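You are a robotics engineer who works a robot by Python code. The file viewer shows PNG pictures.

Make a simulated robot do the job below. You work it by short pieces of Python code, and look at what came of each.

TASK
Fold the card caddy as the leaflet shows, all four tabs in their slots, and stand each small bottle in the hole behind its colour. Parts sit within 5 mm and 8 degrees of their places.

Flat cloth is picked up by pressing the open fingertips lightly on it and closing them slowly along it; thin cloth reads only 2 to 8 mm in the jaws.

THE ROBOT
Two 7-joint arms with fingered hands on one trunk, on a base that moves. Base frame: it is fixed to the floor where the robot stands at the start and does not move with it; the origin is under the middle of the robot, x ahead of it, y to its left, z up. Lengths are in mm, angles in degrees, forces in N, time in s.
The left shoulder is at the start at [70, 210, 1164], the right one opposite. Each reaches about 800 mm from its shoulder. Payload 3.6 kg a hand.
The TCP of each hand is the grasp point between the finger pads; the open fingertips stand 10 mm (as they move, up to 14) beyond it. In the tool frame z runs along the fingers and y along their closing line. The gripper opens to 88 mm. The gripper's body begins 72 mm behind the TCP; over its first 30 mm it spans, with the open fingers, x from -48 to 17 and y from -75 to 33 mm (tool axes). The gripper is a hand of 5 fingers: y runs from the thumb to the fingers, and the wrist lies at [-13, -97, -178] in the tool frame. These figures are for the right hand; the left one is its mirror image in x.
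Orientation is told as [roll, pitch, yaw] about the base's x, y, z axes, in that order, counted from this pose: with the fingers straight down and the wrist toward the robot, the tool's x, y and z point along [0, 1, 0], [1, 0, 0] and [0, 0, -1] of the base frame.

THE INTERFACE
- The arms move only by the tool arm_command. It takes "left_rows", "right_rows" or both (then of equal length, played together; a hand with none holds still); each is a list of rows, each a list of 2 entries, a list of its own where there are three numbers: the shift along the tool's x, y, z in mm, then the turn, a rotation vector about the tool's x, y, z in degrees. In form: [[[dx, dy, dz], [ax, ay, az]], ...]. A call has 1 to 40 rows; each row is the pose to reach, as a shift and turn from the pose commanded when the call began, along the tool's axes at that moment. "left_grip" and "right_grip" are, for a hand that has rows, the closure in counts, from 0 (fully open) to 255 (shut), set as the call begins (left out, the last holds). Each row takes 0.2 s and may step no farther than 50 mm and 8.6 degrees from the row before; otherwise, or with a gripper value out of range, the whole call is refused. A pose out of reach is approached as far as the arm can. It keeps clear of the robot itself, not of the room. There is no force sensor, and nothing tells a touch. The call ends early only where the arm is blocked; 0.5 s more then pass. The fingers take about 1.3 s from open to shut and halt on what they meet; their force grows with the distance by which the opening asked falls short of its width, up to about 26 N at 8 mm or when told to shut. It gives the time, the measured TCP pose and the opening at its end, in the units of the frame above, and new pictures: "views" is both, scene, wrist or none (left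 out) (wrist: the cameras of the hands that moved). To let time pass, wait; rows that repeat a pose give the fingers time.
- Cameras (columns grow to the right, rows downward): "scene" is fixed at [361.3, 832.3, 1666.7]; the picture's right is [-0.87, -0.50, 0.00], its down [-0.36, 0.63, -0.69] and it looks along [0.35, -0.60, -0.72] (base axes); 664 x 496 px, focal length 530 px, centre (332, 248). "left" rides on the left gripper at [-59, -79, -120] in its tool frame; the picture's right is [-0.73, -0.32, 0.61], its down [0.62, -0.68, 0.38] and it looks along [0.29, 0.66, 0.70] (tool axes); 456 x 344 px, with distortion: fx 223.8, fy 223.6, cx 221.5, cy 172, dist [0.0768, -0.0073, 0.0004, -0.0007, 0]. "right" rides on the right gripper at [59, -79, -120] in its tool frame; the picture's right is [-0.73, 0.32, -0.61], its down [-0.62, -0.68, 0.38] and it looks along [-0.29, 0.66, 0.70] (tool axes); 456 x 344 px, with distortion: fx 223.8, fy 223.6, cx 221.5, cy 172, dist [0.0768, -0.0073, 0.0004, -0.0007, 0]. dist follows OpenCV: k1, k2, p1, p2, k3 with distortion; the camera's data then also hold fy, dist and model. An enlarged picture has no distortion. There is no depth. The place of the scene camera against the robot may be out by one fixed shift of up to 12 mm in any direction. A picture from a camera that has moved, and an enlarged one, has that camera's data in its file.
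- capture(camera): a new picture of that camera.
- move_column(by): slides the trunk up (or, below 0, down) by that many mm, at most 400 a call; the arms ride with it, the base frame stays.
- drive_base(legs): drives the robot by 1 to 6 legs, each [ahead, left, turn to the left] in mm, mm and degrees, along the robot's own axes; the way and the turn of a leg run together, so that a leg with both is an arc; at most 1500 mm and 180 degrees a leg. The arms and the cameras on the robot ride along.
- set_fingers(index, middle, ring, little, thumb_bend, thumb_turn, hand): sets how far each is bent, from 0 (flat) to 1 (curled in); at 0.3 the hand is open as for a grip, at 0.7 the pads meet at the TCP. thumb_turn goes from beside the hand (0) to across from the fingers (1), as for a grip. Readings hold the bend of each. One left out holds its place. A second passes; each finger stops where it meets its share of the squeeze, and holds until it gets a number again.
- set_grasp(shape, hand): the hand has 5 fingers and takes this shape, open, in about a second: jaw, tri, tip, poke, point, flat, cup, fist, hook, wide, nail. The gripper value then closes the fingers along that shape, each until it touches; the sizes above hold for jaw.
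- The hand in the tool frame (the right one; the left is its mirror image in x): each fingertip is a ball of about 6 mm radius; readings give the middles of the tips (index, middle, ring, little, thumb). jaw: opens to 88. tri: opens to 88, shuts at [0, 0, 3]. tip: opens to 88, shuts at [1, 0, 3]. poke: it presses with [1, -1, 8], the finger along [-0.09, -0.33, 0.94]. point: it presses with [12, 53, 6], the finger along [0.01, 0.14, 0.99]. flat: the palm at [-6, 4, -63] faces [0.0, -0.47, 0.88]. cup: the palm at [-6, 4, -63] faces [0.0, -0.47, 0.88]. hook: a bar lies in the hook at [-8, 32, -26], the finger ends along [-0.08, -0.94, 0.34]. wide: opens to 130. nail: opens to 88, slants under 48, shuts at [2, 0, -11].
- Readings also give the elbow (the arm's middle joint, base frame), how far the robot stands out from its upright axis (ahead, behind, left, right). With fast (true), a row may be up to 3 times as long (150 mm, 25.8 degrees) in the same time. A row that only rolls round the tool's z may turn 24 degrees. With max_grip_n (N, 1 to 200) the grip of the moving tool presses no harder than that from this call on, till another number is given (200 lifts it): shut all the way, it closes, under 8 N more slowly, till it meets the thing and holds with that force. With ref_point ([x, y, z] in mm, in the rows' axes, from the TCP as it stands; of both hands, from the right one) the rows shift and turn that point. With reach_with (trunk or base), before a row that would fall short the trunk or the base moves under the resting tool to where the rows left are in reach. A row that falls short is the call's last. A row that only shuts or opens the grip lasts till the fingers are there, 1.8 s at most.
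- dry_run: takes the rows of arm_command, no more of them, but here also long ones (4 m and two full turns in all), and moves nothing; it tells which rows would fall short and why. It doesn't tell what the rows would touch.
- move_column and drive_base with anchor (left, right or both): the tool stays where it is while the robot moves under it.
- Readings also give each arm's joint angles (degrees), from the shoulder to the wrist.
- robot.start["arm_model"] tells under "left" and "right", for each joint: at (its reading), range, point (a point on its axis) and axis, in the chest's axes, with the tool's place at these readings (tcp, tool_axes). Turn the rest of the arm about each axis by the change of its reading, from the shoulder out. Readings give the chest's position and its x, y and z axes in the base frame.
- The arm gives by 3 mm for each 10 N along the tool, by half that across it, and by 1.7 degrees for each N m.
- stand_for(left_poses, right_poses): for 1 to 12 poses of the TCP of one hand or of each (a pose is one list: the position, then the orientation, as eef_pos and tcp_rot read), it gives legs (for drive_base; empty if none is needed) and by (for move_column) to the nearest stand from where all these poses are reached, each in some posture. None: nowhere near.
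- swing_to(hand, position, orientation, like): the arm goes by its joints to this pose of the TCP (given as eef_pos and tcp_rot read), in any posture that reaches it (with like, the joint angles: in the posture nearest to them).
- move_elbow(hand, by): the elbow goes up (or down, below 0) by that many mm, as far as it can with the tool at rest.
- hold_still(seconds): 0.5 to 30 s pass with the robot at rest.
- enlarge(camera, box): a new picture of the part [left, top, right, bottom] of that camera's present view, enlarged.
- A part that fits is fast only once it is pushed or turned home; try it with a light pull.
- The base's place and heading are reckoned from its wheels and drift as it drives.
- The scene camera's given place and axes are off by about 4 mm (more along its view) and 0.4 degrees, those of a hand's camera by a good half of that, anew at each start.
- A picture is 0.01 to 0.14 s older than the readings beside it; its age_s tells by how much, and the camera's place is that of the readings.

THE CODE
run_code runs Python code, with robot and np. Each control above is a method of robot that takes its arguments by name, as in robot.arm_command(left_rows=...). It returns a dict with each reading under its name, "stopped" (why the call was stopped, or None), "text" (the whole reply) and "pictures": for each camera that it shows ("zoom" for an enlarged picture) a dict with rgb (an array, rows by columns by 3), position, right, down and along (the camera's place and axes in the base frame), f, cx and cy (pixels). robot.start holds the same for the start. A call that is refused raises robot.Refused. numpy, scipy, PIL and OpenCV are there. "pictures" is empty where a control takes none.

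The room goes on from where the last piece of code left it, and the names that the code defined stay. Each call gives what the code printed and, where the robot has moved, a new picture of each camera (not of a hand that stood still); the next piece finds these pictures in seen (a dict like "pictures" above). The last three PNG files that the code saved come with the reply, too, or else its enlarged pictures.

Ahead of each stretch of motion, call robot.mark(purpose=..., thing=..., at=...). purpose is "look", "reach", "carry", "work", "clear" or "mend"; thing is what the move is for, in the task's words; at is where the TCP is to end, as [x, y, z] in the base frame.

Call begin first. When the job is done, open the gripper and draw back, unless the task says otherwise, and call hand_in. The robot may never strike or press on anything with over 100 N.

Request:
begin()

```text
The code runs in /workdir/runs/start0.
time: 0.0
left_eef_pos: [505.4, 261.6, 1075.3]
left_tcp_rot: [0.0, 0.1, 0.1]
left_opening: 87.6
left_shape: jaw
left_bend: [0.3, 0.3, 0.3, 0.3, 0.3, 0.97]
left_fingertips: [[-4.6, 48.6, 1.8], [8.9, 49.7, 2.5], [23.5, 49.4, 0.3], [36.5, 48.2, -15.8], [0.0, -49.7, 1.2]]
left_joint angles: [-25.5, 128.2, 27.5, 119.4, 85.6, -47.2, 60.0]
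left_elbow: [181.1, 442.2, 1329.8]
right_eef_pos: [549.2, -146.8, 1069.0]
right_tcp_rot: [0.0, 0.1, 0.0]
right_opening: 87.8
right_shape: jaw
right_bend: [0.3, 0.3, 0.3, 0.3, 0.3, 0.97]
right_fingertips: [[4.7, 49.3, 1.4], [-8.9, 49.8, 2.6], [-22.7, 50.7, 0.2], [-36.2, 48.8, -16.1], [-0.4, -49.5, 0.8]]
right_joint angles: [100.5, 45.8, -87.4, 110.0, -113.2, 81.0, -114.5]
right_elbow: [299.4, -411.0, 1206.9]
trunk travel left (down, up): [-700.0, 240.0]
robot x, y, heading: [-4.5, -2.4, 0.0]
stands out: [613.0, 267.0, 522.0, 473.0]
chest position: [3.4, -0.2, 1166.3]
chest axes: [[1.0, 0.0, -0.0027], [0.0, 1.0, -0.0003], [0.0027, 0.0003, 1.0]]
at 0 s; pictures: scene, right, left
```

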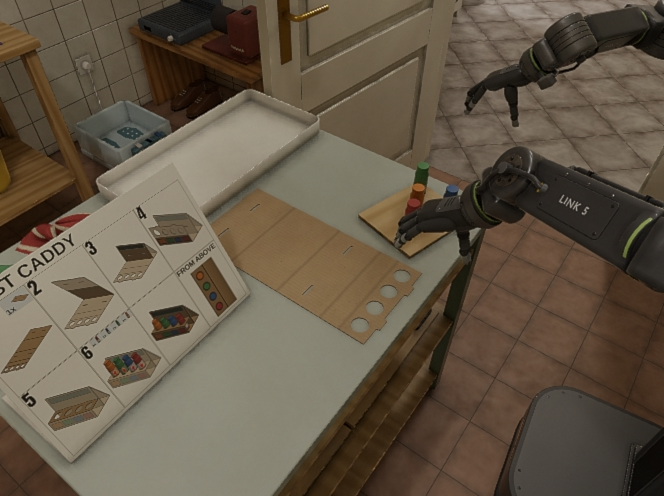

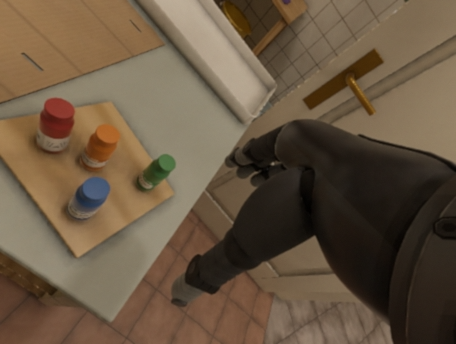

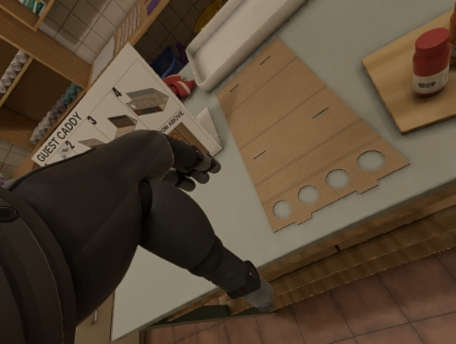

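```python
from PIL import Image
import cv2
def save(p,name):
    Image.fromarray(np.asarray(p['rgb']).astype(np.uint8)).save(name)
print(robot.start.keys())
for nm,box in [('a',[0,150,260,470]),('b',[190,170,450,370]),('c',[340,140,490,260])]:
    r=robot.enlarge(camera='scene',box=box)
    p=r['pictures']['zoom']; print(p['rgb'].shape,{k:v for k,v in p.items() if k!='rgb'})
    save(p,nm+'.png')
```

```text
dict_keys(['stopped', 'text', 'time', 'left_eef_pos', 'left_tcp_rot', 'left_opening', 'left_shape', 'left_bend', 'left_fingertips', 'left_joint angles', 'left_elbow', 'right_eef_pos', 'right_tcp_rot', 'right_opening', 'right_shape', 'right_bend', 'right_fingertips', 'right_joint angles', 'right_elbow', 'trunk travel left (down, up)', 'robot x, y, heading', 'stands out', 'chest position', 'chest axes', 'pictures', 'arm_model'])
(496, 664, 3) {'position': array([ 361.3,  832.3, 1666.7]), 'right': array([-0.867 , -0.4982,  0.    ]), 'down': array([-0.3592,  0.6251, -0.693 ]), 'along': array([ 0.3453, -0.6008, -0.721 ]), 'f': 821.9, 'cx': 514.6, 'cy': 151.9, 'age_s': 0.118}
(496, 664, 3) {'position': array([ 361.3,  832.3, 1666.7]), 'right': array([-0.867 , -0.4982,  0.    ]), 'down': array([-0.3592,  0.6251, -0.693 ]), 'along': array([ 0.3453, -0.6008, -0.721 ]), 'f': 1315.0, 'cx': 361.8, 'cy': 193.4, 'age_s': 0.118}
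(496, 664, 3) {'position': array([ 361.3,  832.3, 1666.7]), 'right': array([-0.867 , -0.4982,  0.    ]), 'down': array([-0.3592,  0.6251, -0.693 ]), 'along': array([ 0.3453, -0.6008, -0.721 ]), 'f': 2191.6, 'cx': -11.1, 'cy': 446.4, 'age_s': 0.118}
at 0 s; pictures: a.png, b.png, c.png
```

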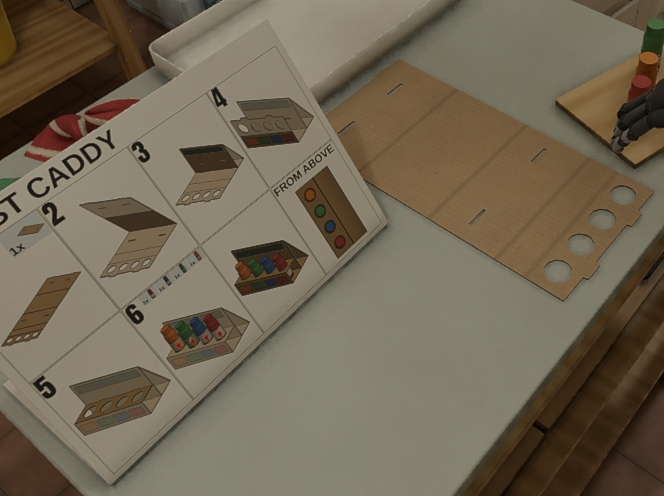

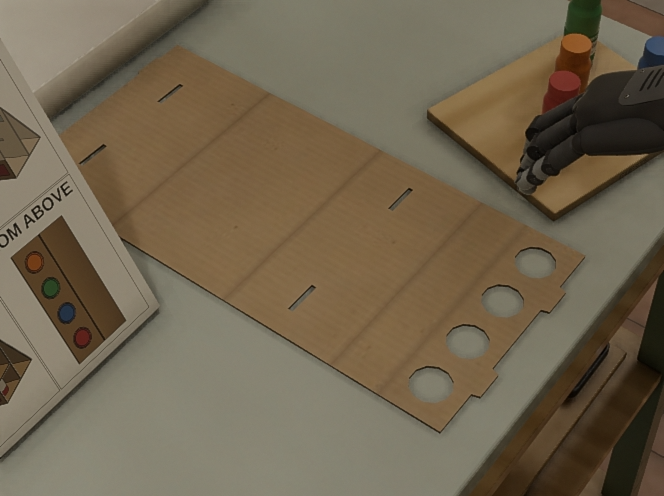

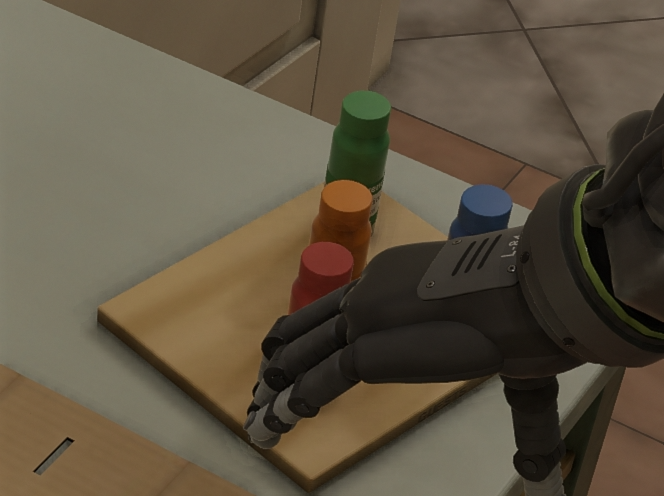

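```python
def zoom(cam,box,name=None):
    r=robot.enlarge(camera=cam,box=[int(b) for b in box]); p=r['pictures']['zoom']
    if name: save(p,name)
    return p
zoom('scene',[40,225,170,335],'a.png')
zoom('scene',[105,190,215,290],'b.png')
zoom('scene',[35,335,175,440],'c.png')
```

```text
at 0 s; pictures: a.png, b.png, c.png
```

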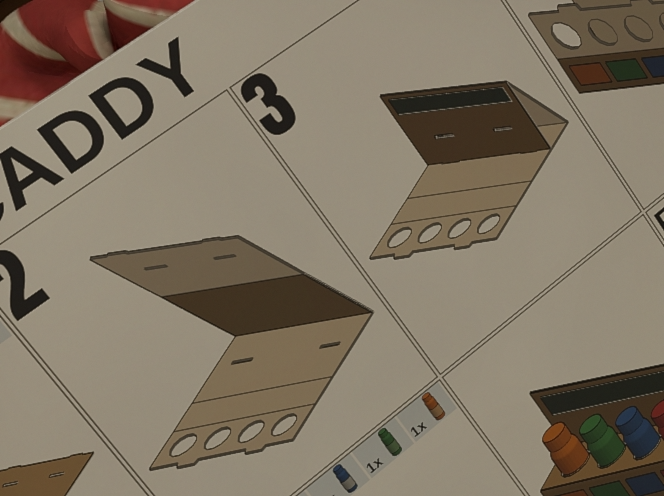

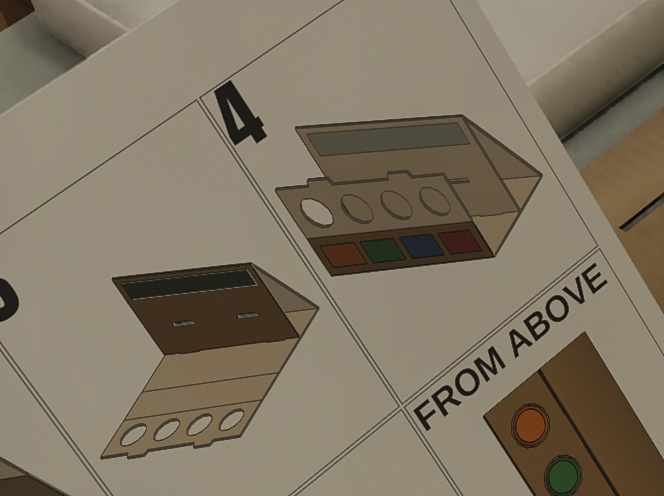

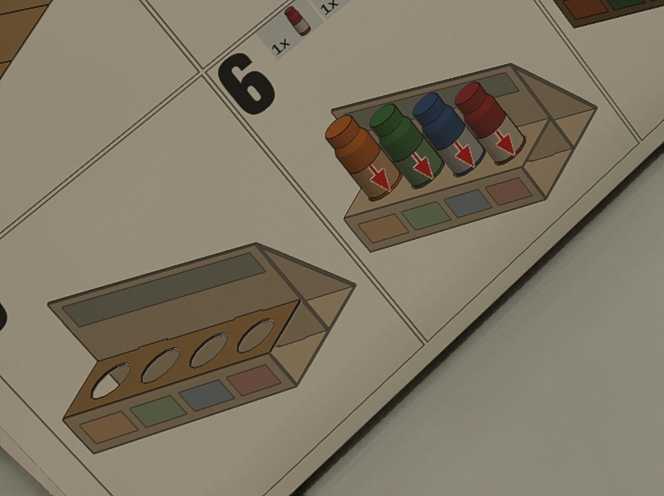

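```python
zoom('scene',[135,245,250,345],'a.png')
zoom('scene',[0,280,120,385],'b.png')
zoom('left',[20,40,230,200],'c.png')
```

```text
at 0 s; pictures: a.png, b.png, c.png
```

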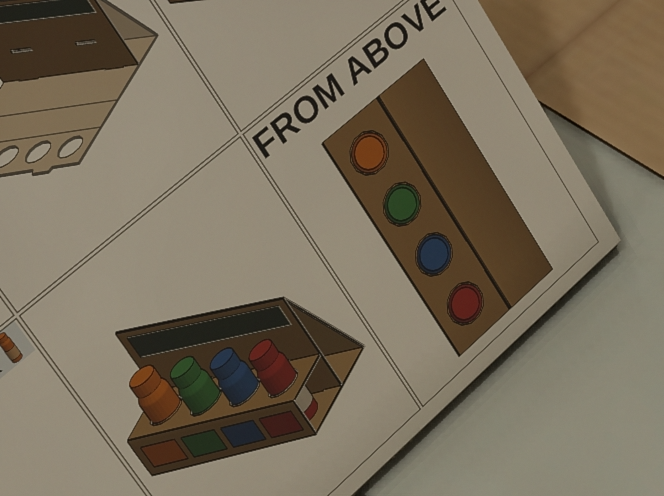

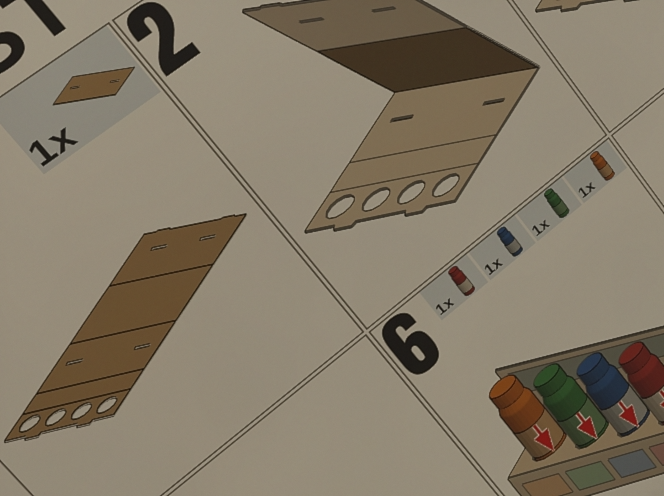

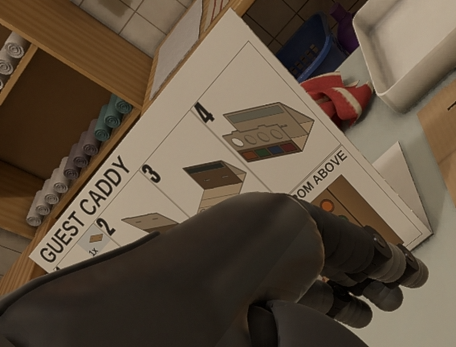

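```python
Z={}
Z['l1']=zoom('left',[190,20,430,240],'a.png')
Z['r1']=zoom('right',[0,0,200,150],'b.png')
Z['r2']=zoom('right',[0,80,240,260],'c.png')
for k,p in Z.items(): print(k,p['rgb'].shape,{k:v for k,v in p.items() if k!='rgb'})
print(robot.start['arm_model'])
print(robot.start['text'])
```

```text
l1 (347, 456, 3) {'position': array([ 425.7,  201.6, 1195.4]), 'right': array([-0.3222, -0.7273, -0.6061]), 'down': array([-0.6828,  0.6219, -0.3834]), 'along': array([ 0.6557,  0.2903, -0.6969]), 'f': 361.4, 'cx': 98.0, 'cy': 237.9, 'age_s': 0.044}
r1 (347, 456, 3) {'position': array([ 468.9,  -87.7, 1190.4]), 'right': array([ 0.3245, -0.726 ,  0.6064]), 'down': array([-0.6815, -0.624 , -0.3825]), 'along': array([ 0.656 , -0.2891, -0.6972]), 'f': 536.0, 'cx': 501.9, 'cy': 396.4, 'age_s': 0.034}
r2 (347, 456, 3) {'position': array([ 468.9,  -87.7, 1190.4]), 'right': array([ 0.3245, -0.726 ,  0.6064]), 'down': array([-0.6815, -0.624 , -0.3825]), 'along': array([ 0.656 , -0.2891, -0.6972]), 'f': 436.1, 'cx': 412.9, 'cy': 177.2, 'age_s': 0.034}
{'left': {'at': [-25.48, 128.22, 27.51, 119.36, 85.62, -47.17, 59.97], 'range': [[-66.0, 170.0], [-23.0, 147.0], [-147.0, 147.0], [2.0, 144.0], [-164.0, 164.0], [-81.0, 81.0], [-172.0, 172.0]], 'point': [[66.9, 142.0, 0.4], [66.9, 209.9, 0.4], [91.2, 282.2, 51.9], [175.9, 442.6, 170.5], [261.9, 399.3, 154.2], [401.4, 273.7, 91.0], [434.7, 273.8, 47.2]], 'axis': [[0.0, -1.0, -0.0003], [0.9039, 0.0001, -0.4278], [-0.2647, -0.7854, -0.5595], [0.1194, 0.549, -0.8272], [-0.7042, 0.6342, 0.3192], [-0.6887, -0.5009, -0.5242], [-0.6053, -0.0009, 0.796]], 'slides': [False, False, False, False, False, False, False], 'tcp': [499.1, 261.3, -86.4], 'tool_axes': [[-0.0009, 1.0, 0.0004], [1.0, 0.0009, 0.0044], [0.0044, 0.0005, -1.0]]}, 'right': {'at':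 [100.5, 45.85, -87.41, 109.96, -113.18, 80.95, -114.46], 'range': [[-66.0, 170.0], [-23.0, 147.0], [-147.0, 147.0], [2.0, 144.0], [-164.0, 164.0], [-81.0, 81.0], [-172.0, 172.0]], 'point': [[66.9, -142.7, 0.3], [66.9, -210.7, 0.3], [129.9, -276.7, 12.1], [297.2, -410.5, 44.8], [362.0, -339.5, 61.5], [445.3, -161.4, 85.8], [478.6, -161.4, 42.0]], 'axis': [[0.0, -1.0, -0.0003], [0.1848, 0.0003, -0.9828], [0.6846, -0.7175, 0.1285], [-0.2165, -0.0318, 0.9758], [0.4205, 0.8989, 0.1226], [-0.7248, 0.4142, -0.5506], [0.6051, 0.0004, -0.7961]], 'slides': [False, False, False, False, False, False, False], 'tcp': [542.9, -148.7, -91.6], 'tool_axes': [[-0.0002, 1.0, 0.0004], [1.0, 0.0002, 0.0042], [0.0042, 0.0004, -1.0]]}}
time: 0.0
left_eef_pos: [505.4, 261.6, 1075.3]
left_tcp_rot: [0.0, 0.1, 0.1]
left_opening: 87.6
left_shape: jaw
left_bend: [0.3, 0.3, 0.3, 0.3, 0.3, 0.97]
left_fingertips: [[-4.6, 48.6, 1.8], [8.9, 49.7, 2.5], [23.5, 49.4, 0.3], [36.5, 48.2, -15.8], [0.0, -49.7, 1.2]]
left_joint angles: [-25.5, 128.2, 27.5, 119.4, 85.6, -47.2, 60.0]
left_elbow: [181.1, 442.2, 1329.8]
right_eef_pos: [549.2, -146.8, 1069.0]
right_tcp_rot: [0.0, 0.1, 0.0]
right_opening: 87.8
right_shape: jaw
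right_bend: [0.3, 0.3, 0.3, 0.3, 0.3, 0.97]
right_fingertips: [[4.7, 49.3, 1.4], [-8.9, 49.8, 2.6], [-22.7, 50.7, 0.2], [-36.2, 48.8, -16.1], [-0.4, -49.5, 0.8]]
right_joint angles: [100.5, 45.8, -87.4, 110.0, -113.2, 81.0, -114.5]
right_elbow: [299.4, -411.0, 1206.9]
trunk travel left (down, up): [-700.0, 240.0]
robot x, y, heading: [-4.5, -2.4, 0.0]
stands out: [613.0, 267.0, 522.0, 473.0]
chest position: [3.4, -0.2, 1166.3]
chest axes: [[1.0, 0.0, -0.0027], [0.0, 1.0, -0.0003], [0.0027, 0.0003, 1.0]]
at 0 s; pictures: a.png, b.png, c.png
```

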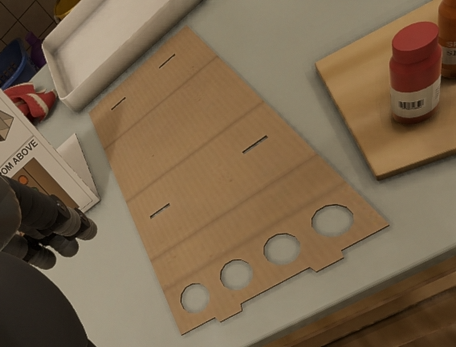

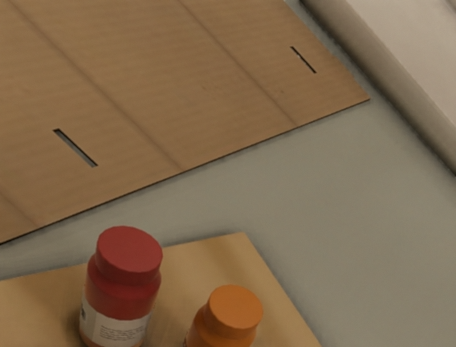

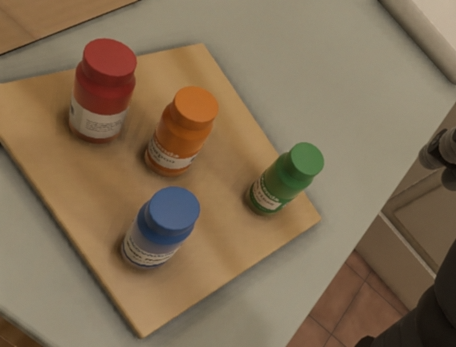

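```python
Z['s1']=zoom('scene',[320,250,440,350],'a.png')
Z['s2']=zoom('scene',[195,175,315,265],'b.png')
Z['s3']=zoom('scene',[250,215,380,315],'c.png')
```

```text
at 0 s; pictures: a.png, b.png, c.png
```

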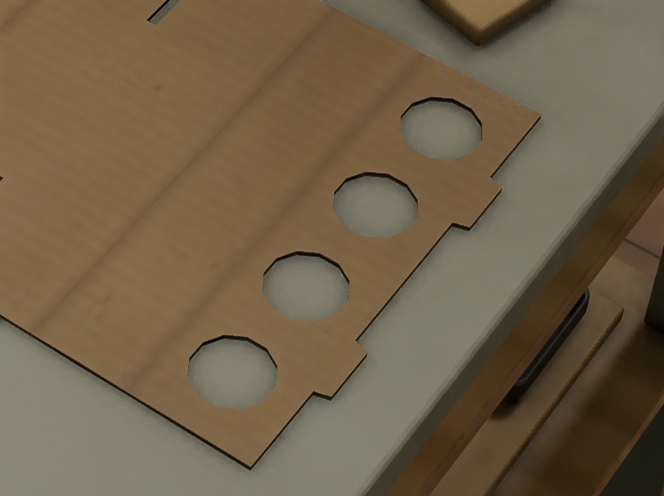

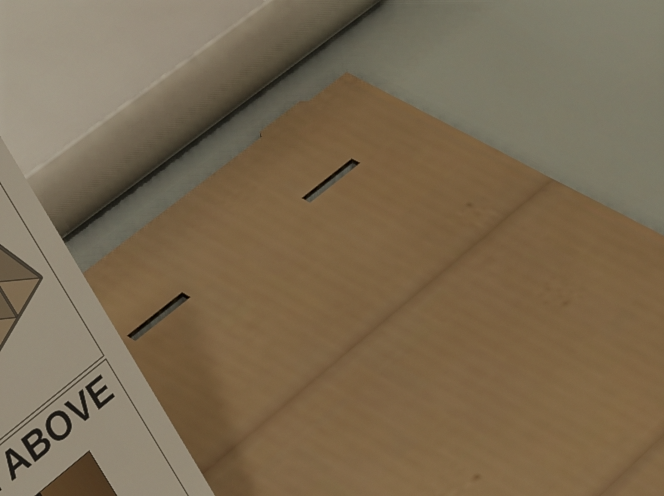

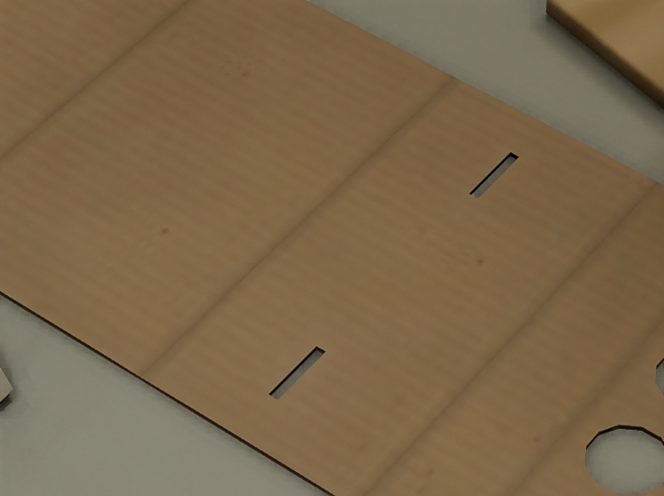

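```python
Z['l2']=zoom('left',[260,135,420,245],'a.png')
Z['l3']=zoom('left',[205,25,335,125],'b.png')
Z['r3']=zoom('right',[70,0,190,90],'c.png')
```

```text
at 0 s; pictures: a.png, b.png, c.png
```

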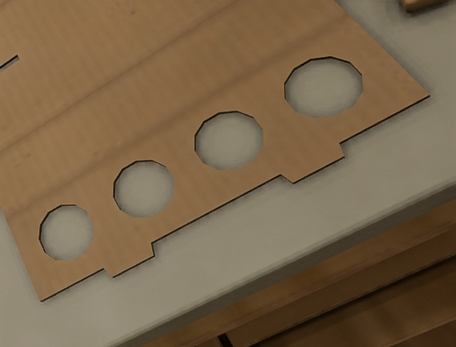

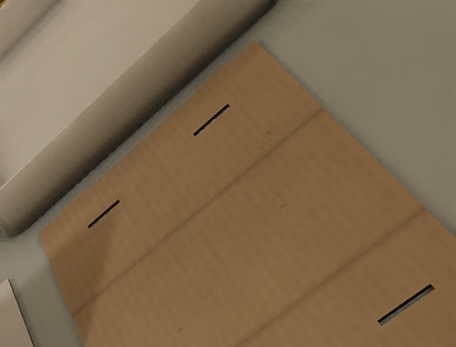

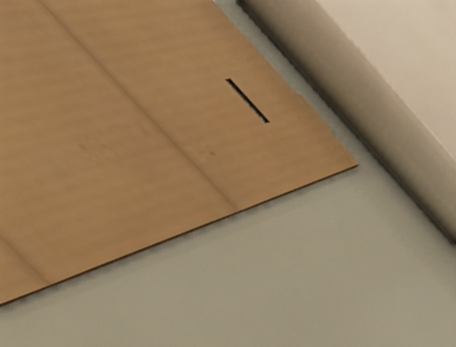

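```python
def ray(p,uv):
    u,v=uv
    if p.get('dist') is not None and np.any(np.array(p['dist'])!=0):
        K=np.array([[p['f'],0,p['cx']],[0,p.get('fy',p['f']),p['cy']],[0,0,1.]])
        x,y=cv2.undistortPoints(np.array([[[u,v]]],float),K,np.array(p['dist'],float))[0,0]
    else:
        x=(u-p['cx'])/p['f']; y=(v-p['cy'])/p['f']
    d=np.array(p['along'])+x*np.array(p['right'])+y*np.array(p['down'])
    return np.array(p['position'],float), d/np.linalg.norm(d)
def onz(p,uv,z):
    o,d=ray(p,uv); return o+d*(z-o[2])/d[2]
def tri(obs):
    A=np.zeros((3,3));b=np.zeros(3);rs=[]
    for p,uv in obs:
        o,d=ray(p,uv);M=np.eye(3)-np.outer(d,d);A+=M;b+=M@o;rs.append((o,M))
    X=np.linalg.solve(A,b)
    return X,[round(float(np.linalg.norm(M@(X-o))),1) for o,M in rs]
def proj(p,X):
    X=np.atleast_2d(np.array(X,float))-np.array(p['position'])
    c=np.stack([X@np.array(p['right']),X@np.array(p['down']),X@np.array(p['along'])],1)
    if p.get('dist') is not None and np.any(np.array(p['dist'])!=0):
        K=np.array([[p['f'],0,p['cx']],[0,p.get('fy',p['f']),p['cy']],[0,0,1.]])
        uv=cv2.projectPoints(c,np.zeros(3),np.zeros(3),K,np.array(p['dist'],float))[0][:,0]
        return uv
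    return np.stack([p['cx']+p['f']*c[:,0]/c[:,2],p['cy']+p['f']*c[:,1]/c[:,2]],1)
np.set_printoptions(precision=1,suppress=True)
print('near right',tri([(Z['s1'],(540,117)),(Z['l2'],(430,95))]))
print('near left',tri([(Z['s1'],(250,466)),(Z['l2'],(41,299))]))
print('far right',tri([(Z['s2'],(348,72)),(Z['l3'],(254,41)),(Z['r3'],(358,165))]))
print('far right LR',tri([(Z['l3'],(254,41)),(Z['r3'],(358,165))]))
print('wall slot R outer',tri([(Z['s2'],(356,161)),(Z['l3'],(229,105)),(Z['r3'],(267,122))]))
print('wall slot R outer LR',tri([(Z['l3'],(229,105)),(Z['r3'],(267,122))]))
print('wall slot R inner LR',tri([(Z['l3'],(194,135)),(Z['r3'],(228,79))]))
print('base slot R outer',tri([(Z['s3'],(515,155)),(Z['l3'],(433,287)),(Z['r1'],(95,165))]))
print('base slot R outer LR',tri([(Z['l3'],(433,287)),(Z['r1'],(95,165))]))
print('base slot R inner LR',tri([(Z['l3'],(380,323)),(Z['r1'],(56,130))]))
```

```text
near right (array([562.1,  99.2, 821.3]), [1.9, 1.9])
near left (array([587.8, 316. , 820.6]), [2.2, 2.2])
far right (array([1021.6,   47.6,  823.3]), [4.6, 4.5, 1.2])
far right LR (array([1019.8,   48.5,  821.9]), [2.4, 2.4])
wall slot R outer (array([983.4,  94.6, 824.1]), [4.1, 4.8, 1.8])
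wall slot R outer LR (array([979.7,  95.1, 824.3]), [2.9, 2.9])
wall slot R inner LR (array([984.2, 126.2, 823.9]), [2.9, 2.9])
base slot R outer (array([725.9, 106.3, 825.4]), [2.7, 4.2, 1.8])
base slot R outer LR (array([724.1, 106.4, 825.7]), [2.9, 2.9])
base slot R inner LR (array([727.9, 137. , 824.9]), [2.4, 2.4])
at 0 s; pictures: none, as the robot has not moved
```

```python
def rect(p,x0,x1,y0,y1,z,s=2.0):
    # image: up = +x, left = +y
    xs=np.arange(x1,x0,-1/s); ys=np.arange(y1,y0,-1/s)
    Xg,Yg=np.meshgrid(xs,ys,indexing='ij')
    P=np.stack([Xg.ravel(),Yg.ravel(),np.full(Xg.size,z)],1)
    uv=proj(p,P).astype(np.float32)
    im=cv2.remap(np.asarray(p['rgb']).astype(np.uint8),uv[:,0].reshape(Xg.shape),uv[:,1].reshape(Xg.shape),cv2.INTER_CUBIC)
    return im
def grid(im,x0,x1,y0,y1,s,step=50):
    im=im.copy()
    for x in range(int(np.ceil(x0/step)*step),int(x1)+1,step):
        r=int((x1-x)*s); cv2.line(im,(0,r),(12,r),(255,255,0),1); cv2.putText(im,str(x),(14,r+4),0,0.4,(255,255,0),1)
        for y in range(int(np.ceil(y0/step)*step),int(y1)+1,step):
            c=int((y1-y)*s); cv2.drawMarker(im,(c,r),(0,255,255),cv2.MARKER_CROSS,5,1)
    for y in range(int(np.ceil(y0/step)*step),int(y1)+1,step):
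        c=int((y1-y)*s); cv2.putText(im,str(y),(c-10,12),0,0.4,(255,255,0),1)
    return im
Z['sall']=zoom('scene',[190,160,470,370])
Z['sfull']=robot.capture(camera='scene')['pictures']['scene']
b=(500,1150,-250,600)
im=grid(rect(Z['sfull'],*b,823,1.2),*b,1.2)
Image.fromarray(im).save('a.png')
b=(520,1080,0,360)
im=grid(rect(Z['sall'],*b,823,1.8),*b,1.8)
Image.fromarray(im).save('b.png')
im=grid(rect(Z['l1'],*b,823,1.8),*b,1.8)
Image.fromarray(im).save('c.png')
```

```text
at 0 s; pictures: a.png, b.png, c.png
```

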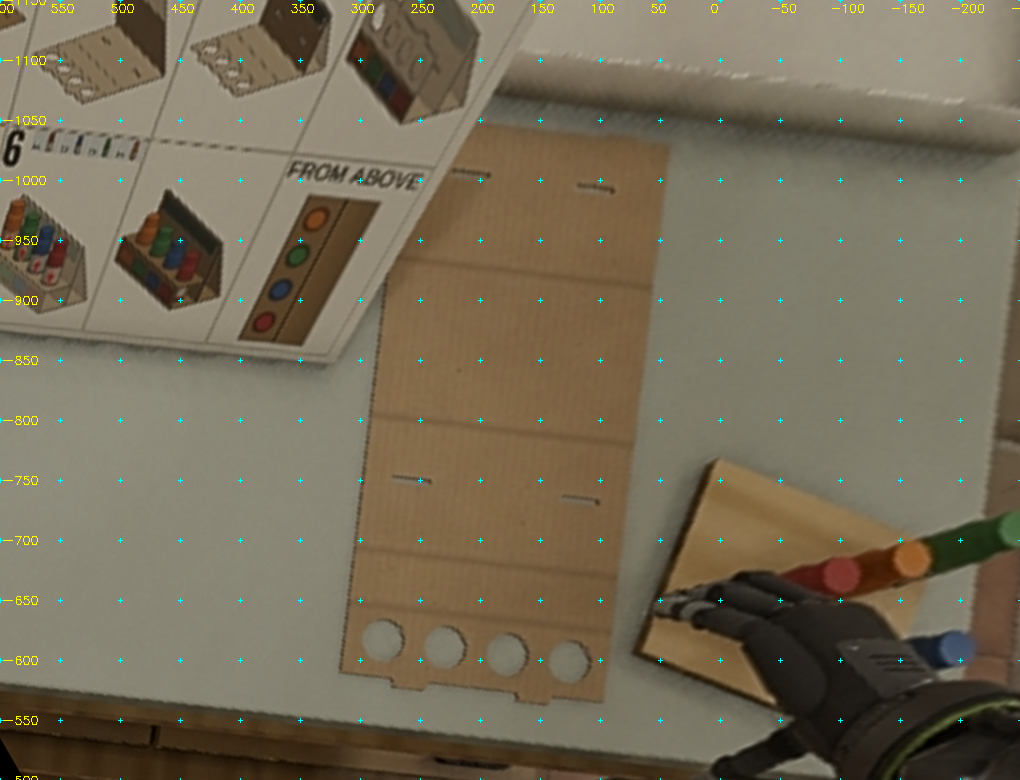

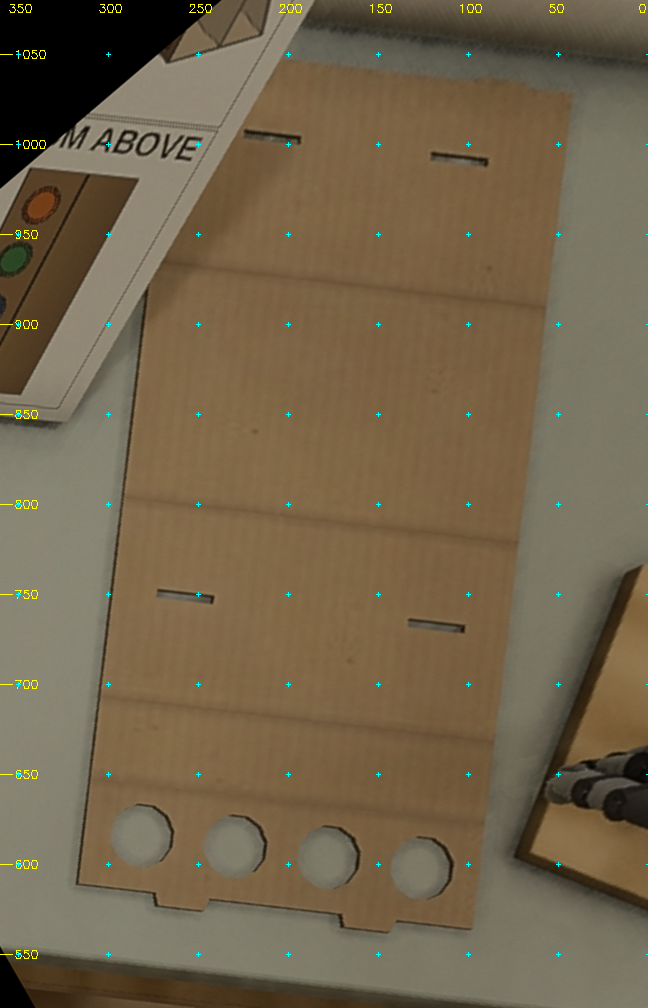

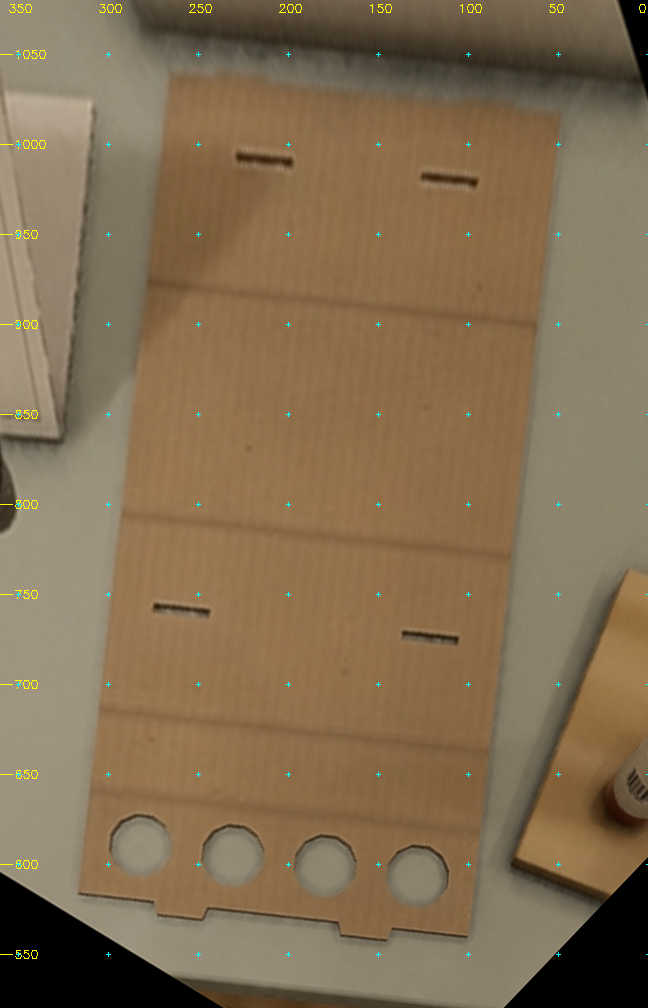

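```python
Z['base']=zoom('scene',[400,300,664,496],'a.png')
Z['rtip']=zoom('right',[150,120,310,320],'b.png')
Z['rh']=zoom('scene',[450,50,570,140],'c.png')
for z in (0,100,200,300,400):
    print(z,[onz(Z['sfull'],uv,z) for uv in [(545,388),(535,400),(512,495),(600,400),(660,420)]])
```

```text
0 [array([ 180.9, -340.1,    0. ]), array([ 198.9, -277.4,    0. ]), array([175.5,  67.9,   0. ]), array([   6.2, -388.1,    0. ]), array([-180.7, -412.2,    0. ])]
100 [array([ 191.7, -269.8,  100. ]), array([ 208.6, -210.8,  100. ]), array([186.6, 113.8, 100. ]), array([  27.5, -314.9,  100. ]), array([-148.2, -337.5,  100. ])]
200 [array([ 202.5, -199.4,  200. ]), array([ 218.4, -144.3,  200. ]), array([197.8, 159.6, 200. ]), array([  48.8, -241.7,  200. ]), array([-115.7, -262.9,  200. ])]
300 [array([ 213.4, -129.1,  300. ]), array([228.1, -77.7, 300. ]), array([208.9, 205.5, 300. ]), array([  70.1, -168.4,  300. ]), array([ -83.2, -188.2,  300. ])]
400 [array([224.2, -58.7, 400. ]), array([237.9, -11.1, 400. ]), array([220.1, 251.4, 400. ]), array([ 91.5, -95.2, 400. ]), array([ -50.6, -113.5,  400. ])]
at 0 s; pictures: a.png, b.png, c.png
```

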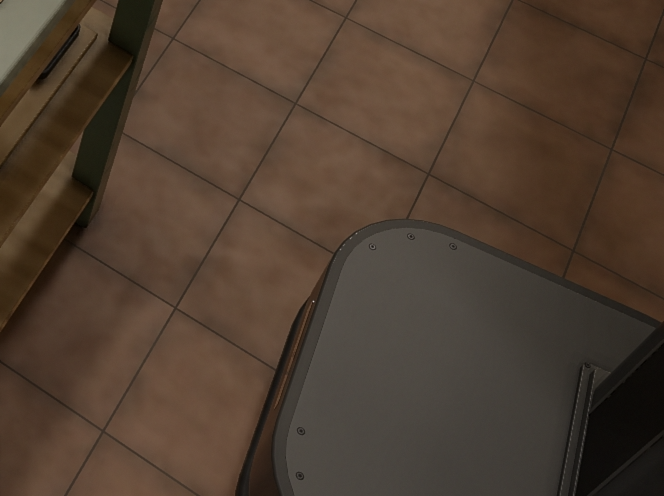

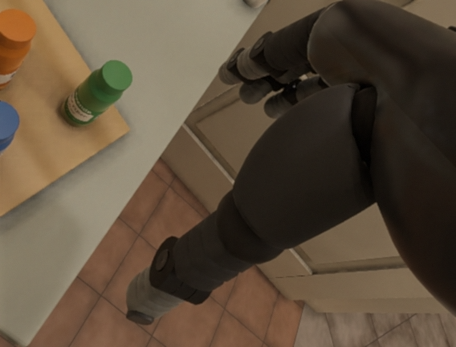

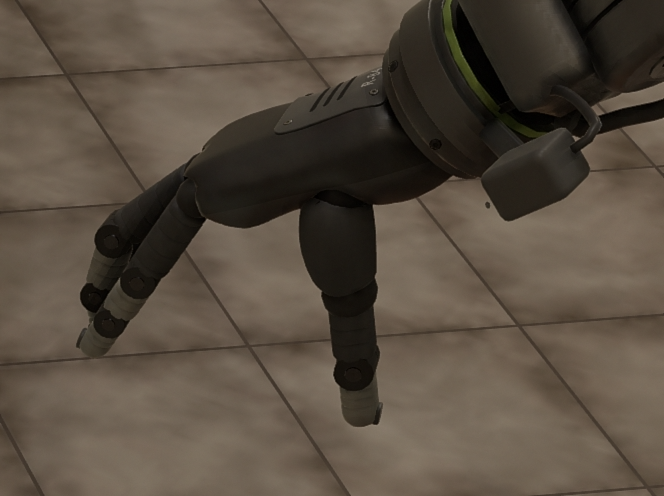

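```python
print('leg',onz(Z['base'],(80,226),0),onz(Z['base'],(92,226),0))
from scipy.spatial.transform import Rotation as Ro
R0=np.array([[0,1,0],[1,0,0],[0,0,-1.]]).T
def Rof(rpy): return Ro.from_euler('xyz',rpy,degrees=True).as_matrix()@R0
def rpyof(R): return Ro.from_matrix(R@R0.T).as_euler('xyz',degrees=True)
def tipsW(r,h): return np.array(r[h+'_eef_pos'])+np.array(r[h+'_fingertips'])@Rof(r[h+'_tcp_rot']).T
def draw(p,pts,name=None,col=(0,255,0),lines=None,scale=1):
    im=np.asarray(p['rgb']).astype(np.uint8).copy()
    if scale!=1: im=cv2.resize(im,None,fx=scale,fy=scale,interpolation=cv2.INTER_CUBIC)
    f=lambda uv:(int(round(((uv[0]+.5)*scale-.5)*16)),int(round(((uv[1]+.5)*scale-.5)*16)))
    if len(pts):
        for uv in proj(p,pts): cv2.circle(im,f(uv),2*16,col,-1,cv2.LINE_AA,4)
    for L in lines or []:
        uv=proj(p,L)
        for a,b in zip(uv[:-1],uv[1:]): cv2.line(im,f(a),f(b),col,1,cv2.LINE_AA,4)
    if name: Image.fromarray(im).save(name)
    return im
s=robot.start
Z['rh2']=zoom('scene',[455,80,535,140]); Z['lh2']=zoom('scene',[385,205,485,280])
draw(Z['rh2'],tipsW(s,'right'),'a.png'); draw(Z['lh2'],tipsW(s,'left'),'b.png')
draw(Z['rtip'],tipsW(s,'right'),'c.png',scale=2)
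print(proj(Z['rh2'],tipsW(s,'right')),proj(Z['lh2'],tipsW(s,'left')),Z['rh2']['f'],Z['lh2']['f'])
```

```text
leg [ 521.2 -141.6    0. ] [ 506.9 -149.9    0. ]
[[100.1 276.1]
 [115.9 254.3]
 [132.9 219.6]
 [170.3 139.9]
 [495.2 373.6]] [[149.7 210.8]
 [121.8 246.1]
 [ 98.  278.5]
 [ 85.2 267. ]
 [535.5 371.4]] 4383.3 3506.6
at 0 s; pictures: a.png, b.png, c.png
```

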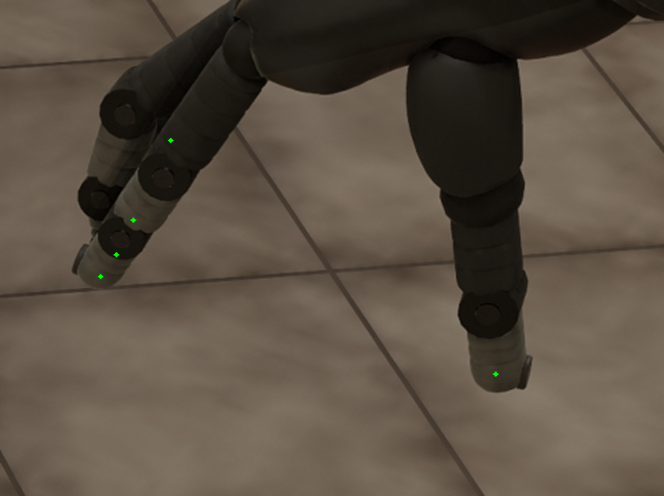

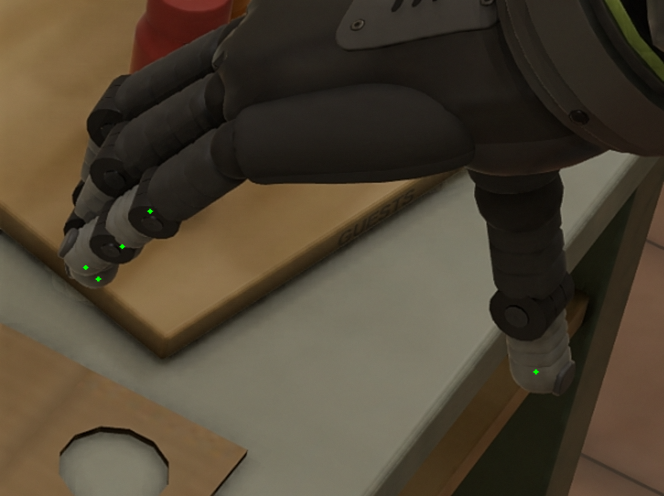

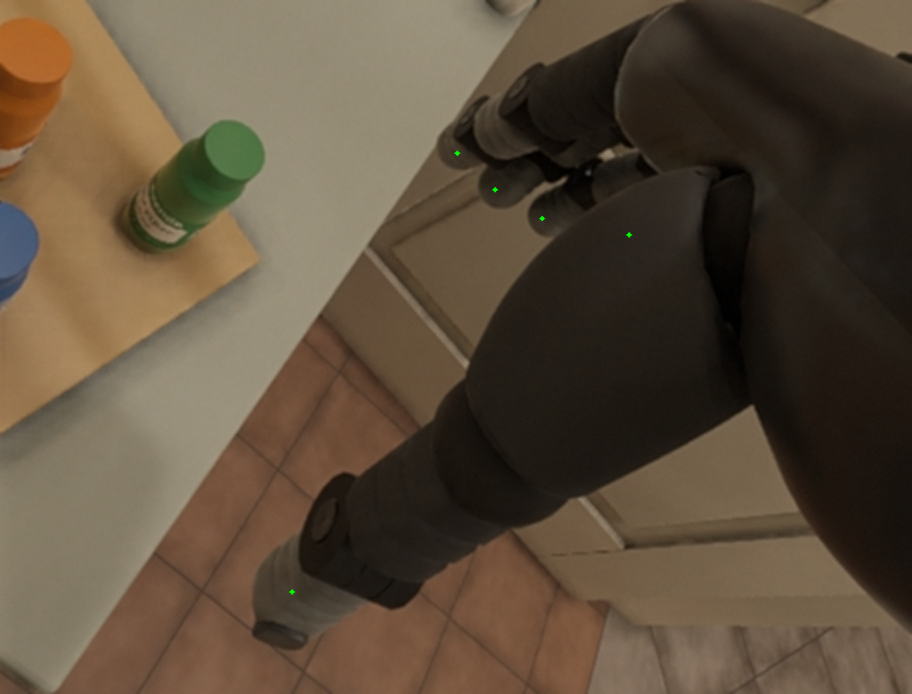

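```python
from scipy.optimize import least_squares
def corr(p,c):
    # c: shift(3, camera axes), rotvec deg (camera axes)
    A=np.stack([p['right'],p['down'],p['along']],1).astype(float)
    U,_,Vt=np.linalg.svd(A);A=U@Vt
    A2=A@Ro.from_rotvec(np.radians(c[3:6])).as_matrix()
    q=dict(p);q['position']=np.array(p['position'])+A@c[:3];q['right'],q['down'],q['along']=A2.T
    return q
feats={
'nr':[('s','s1',(540,117)),('l','l2',(430,95))],
'nl':[('s','s1',(250,465.5)),('l','l2',(41,298.5))],
't1':[('s','s1',(469,227)),('l','l2',(293,182))],
't2':[('s','s1',(330,397)),('l','l2',(113,276))],
'h1':[('s','s1',(441,128)),('l','l2',(323.5,87))],
'h2':[('s','s1',(375.5,205)),('l','l2',(229,140.5))],
'h3':[('s','s1',(306,286)),('l','l2',(143.5,188.5))],
'h4':[('s','s1',(232.5,372)),('l','l2',(66,232.5))],
'fr':[('s','s2',(348,72)),('l','l3',(254,41)),('r','r3',(358,165))],
'wRo':[('s','s2',(356,161)),('l','l3',(229,105)),('r','r3',(267,122))],
'wRi':[('s','s2',(305,199.5)),('l','l3',(194,135)),('r','r3',(228,79))],
'wLi':[('s','s2',(186.5,294.5)),('l','l3',(119,200.5))],
'wLo':[('s','s2',(130.5,337.5)),('l','l3',(88.5,227.5))],
'bRo':[('s','s3',(515,154.5)),('l','l3',(433,287)),('r','r1',(95,165))],
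'bRi':[('s','s3',(473.5,196)),('l','l3',(380,323)),('r','r1',(56,130))],
'c2r':[('s','s2',(552,180)),('l','l3',(322,108)),('r','r3',(239,211))],
'c1r':[('s','s3',(453,77)),('l','l3',(425,209)),('r','r1',(185,170))],
}
known=[(tipsW(s,'right')[4],'s','rh2',(496,367)),(tipsW(s,'right')[0],'s','rh2',(101,268)),(tipsW(s,'left')[4],'s','lh2',(538,367)),(tipsW(s,'left')[3],'s','lh2',(92,264)),
 (tipsW(s,'right')[1],'r','rtip',(250,92.5)),(tipsW(s,'right')[0],'r','rtip',(229.5,73.5)),(tipsW(s,'right')[2],'r','rtip',(273,108.5))]
names=list(feats)
X0=np.array([tri([(Z[k],uv) for c,k,uv in feats[n]])[0] for n in names])
def res(v,flat=True):
    C={'s':v[0:6],'l':v[6:12],'r':v[12:18]};X=v[19:].reshape(-1,3);o=[]
    o+=list(C['s']/np.array([6,6,8,.3,.3,.3]))+list(C['l']/np.array([1.5,1.5,2.5,.25,.25,.25]))+list(C['r']/np.array([1.5,1.5,2.5,.25,.25,.25]))
    for n,x in zip(names,X):
        for c,k,uv in feats[n]: o+=list((proj(corr(Z[k],C[c]),x)[0]-uv)/1.0)
        o.append((x[2]-v[18])/(0.2 if flat else 50))
    for x,c,k,uv in known:
        p=Z[k];dist=np.linalg.norm(x-p['position']);o+=list((proj(corr(p,C[c]),x)[0]-uv)/(p['f']*1.0/dist))
    return np.array(o)
for flat in (False,True):
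    sol=least_squares(res,np.r_[np.zeros(18),823,X0.ravel()],args=(flat,))
    v=sol.x;cov=np.linalg.inv(sol.jac.T@sol.jac)
    np.set_printoptions(precision=2,suppress=True)
    print(flat,'cost',sol.cost,'z',v[18],np.sqrt(cov[18,18]));print(v[:18].reshape(3,6))
    for n,x in zip(names,v[19:].reshape(-1,3)):print(n,x)
CAL={'scene':v[0:6].copy(),'left':v[6:12].copy(),'right':v[12:18].copy()}
F0=dict(zip(names,v[19:].reshape(-1,3)))
```

```text
False cost 11.561807422444586 z 824.1169966778733 12.278207495615302
[[-4.39 -0.68  3.82 -0.16  0.3  -0.23]
 [-1.58 -0.68 -1.37  0.22 -0.22  0.08]
 [-1.27  1.04  0.35  0.05  0.13 -0.1 ]]
nr [561.97 100.43 822.58]
nl [587.71 317.16 823.06]
t1 [563.04 171.33 824.15]
t2 [575.27 273.94 822.88]
h1 [595.07 128.43 823.91]
h2 [600.92 179.95 823.88]
h3 [606.94 231.46 823.9 ]
h4 [612.88 283.12 823.82]
fr [1019.4    48.08  824.53]
wRo [981.65  95.12 825.09]
wRi [986.08 126.2  824.92]
wLi [993.92 197.97 825.18]
wLo [998.39 229.11 824.72]
bRo [725.87 106.31 825.05]
bRi [729.86 137.07 824.4 ]
c2r [903.32  61.7  823.99]
c1r [774.28  76.43 823.92]
True cost 15.274055360041475 z 823.276133346952 1.7192292628423547
[[-4.81 -1.36  3.16 -0.22  0.33 -0.28]
 [-1.83 -0.78 -1.3   0.17 -0.15  0.13]
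 [-1.33  0.9   0.81 -0.01  0.15 -0.18]]
nr [561.32 100.88 823.24]
nl [587.25 317.44 823.25]
t1 [562.85 171.15 823.3 ]
t2 [574.76 274.25 823.24]
h1 [594.84 128.3  823.28]
h2 [600.68 179.88 823.29]
h3 [606.72 231.43 823.29]
h4 [612.63 283.15 823.28]
fr [1019.76   47.75  823.25]
wRo [982.32  94.69 823.33]
wRi [986.64 125.85 823.3 ]
wLi [994.72 197.5  823.29]
wLo [998.86 228.94 823.28]
bRo [726.22 105.83 823.35]
bRi [729.97 136.75 823.28]
c2r [903.32  61.44 823.2 ]
c1r [774.2   76.2  823.23]
at 0 s; pictures: none, as the robot has not moved
```

```python
def cz(k,cam): return corr(Z[k],CAL[cam])
def Rz(a): return Ro.from_euler('z',a,degrees=True).as_matrix()
def Ry(a): return Ro.from_euler('y',a,degrees=True).as_matrix()
def Rx(a): return Ro.from_euler('x',a,degrees=True).as_matrix()
YAW=-6.7; RC=Rz(YAW); OC=F0['c1r']+RC@np.array([0,109,0]); OC[2]=823.3
print(OC)
toC=lambda X:(np.array(X)-OC)@RC
for n in names: print(n,toC(F0[n]))
def rectF(p,O,R,u0,u1,v0,v1,w=0,s=2.0,step=20):
    us=np.arange(u1,u0,-1/s); vs=np.arange(v1,v0,-1/s)
    U,V=np.meshgrid(us,vs,indexing='ij')
    P=np.stack([U.ravel(),V.ravel(),np.full(U.size,w)],1)@R.T+O
    uv=proj(p,P).astype(np.float32)
    im=cv2.remap(np.asarray(p['rgb']).astype(np.uint8),uv[:,0].reshape(U.shape),uv[:,1].reshape(U.shape),cv2.INTER_CUBIC)
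    return grid(im,u0,u1,v0,v1,s,step) if step else im
im=rectF(cz('sall','scene'),OC,RC,-280,290,-150,150,0,2,0); im2=rectF(cz('l1','left'),OC,RC,-280,290,-150,150,0,2,0)
Image.fromarray(np.hstack([grid(im,-280,290,-150,150,2,50),grid(im2,-280,290,-150,150,2,50)])).save('a.png')
from scipy.ndimage import gaussian_filter1d
for I in (im,im2):
    g=I[:,int((150-10)*2):int((150+10)*2)].astype(float).mean((1,2)); g=g-gaussian_filter1d(g,20)
    for uc in (-154,-109,0,130):
        i=int((290-uc)*2); j=i-14+np.argmin(gaussian_filter1d(g,1.5)[i-14:i+14]); print(290-j/2,end=' ')
    print()
Z['sb']=zoom('scene',[390,150,480,230],'b.png')
Z['rb']=zoom('right',[20,85,190,235],'c.png')
```

```text
[786.92 184.45 823.3 ]
nr [-214.31 -109.32   -0.06]
nl [-213.82  108.78   -0.05]
t1 [-220.98  -39.35    0.  ]
t2 [-221.19   64.44   -0.06]
h1 [-184.21  -78.18   -0.02]
h2 [-184.43  -26.27   -0.01]
h3 [-184.45   25.64   -0.01]
h4 [-184.61   77.69   -0.02]
fr [ 247.2  -108.6    -0.05]
wRo [204.54 -66.35   0.03]
wRi [205.2  -34.89   0.  ]
wLi [204.86  37.2   -0.01]
wLo [205.3   68.91  -0.02]
bRo [-51.11 -85.16   0.05]
bRi [-51.   -54.02  -0.02]
c2r [ 129.96 -108.59   -0.1 ]
c1r [  -0.   -109.     -0.07]
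-156.0 -110.5 0.0 130.5 
-156.0 -110.5 0.0 131.5
at 0 s; pictures: a.png, b.png, c.png
```

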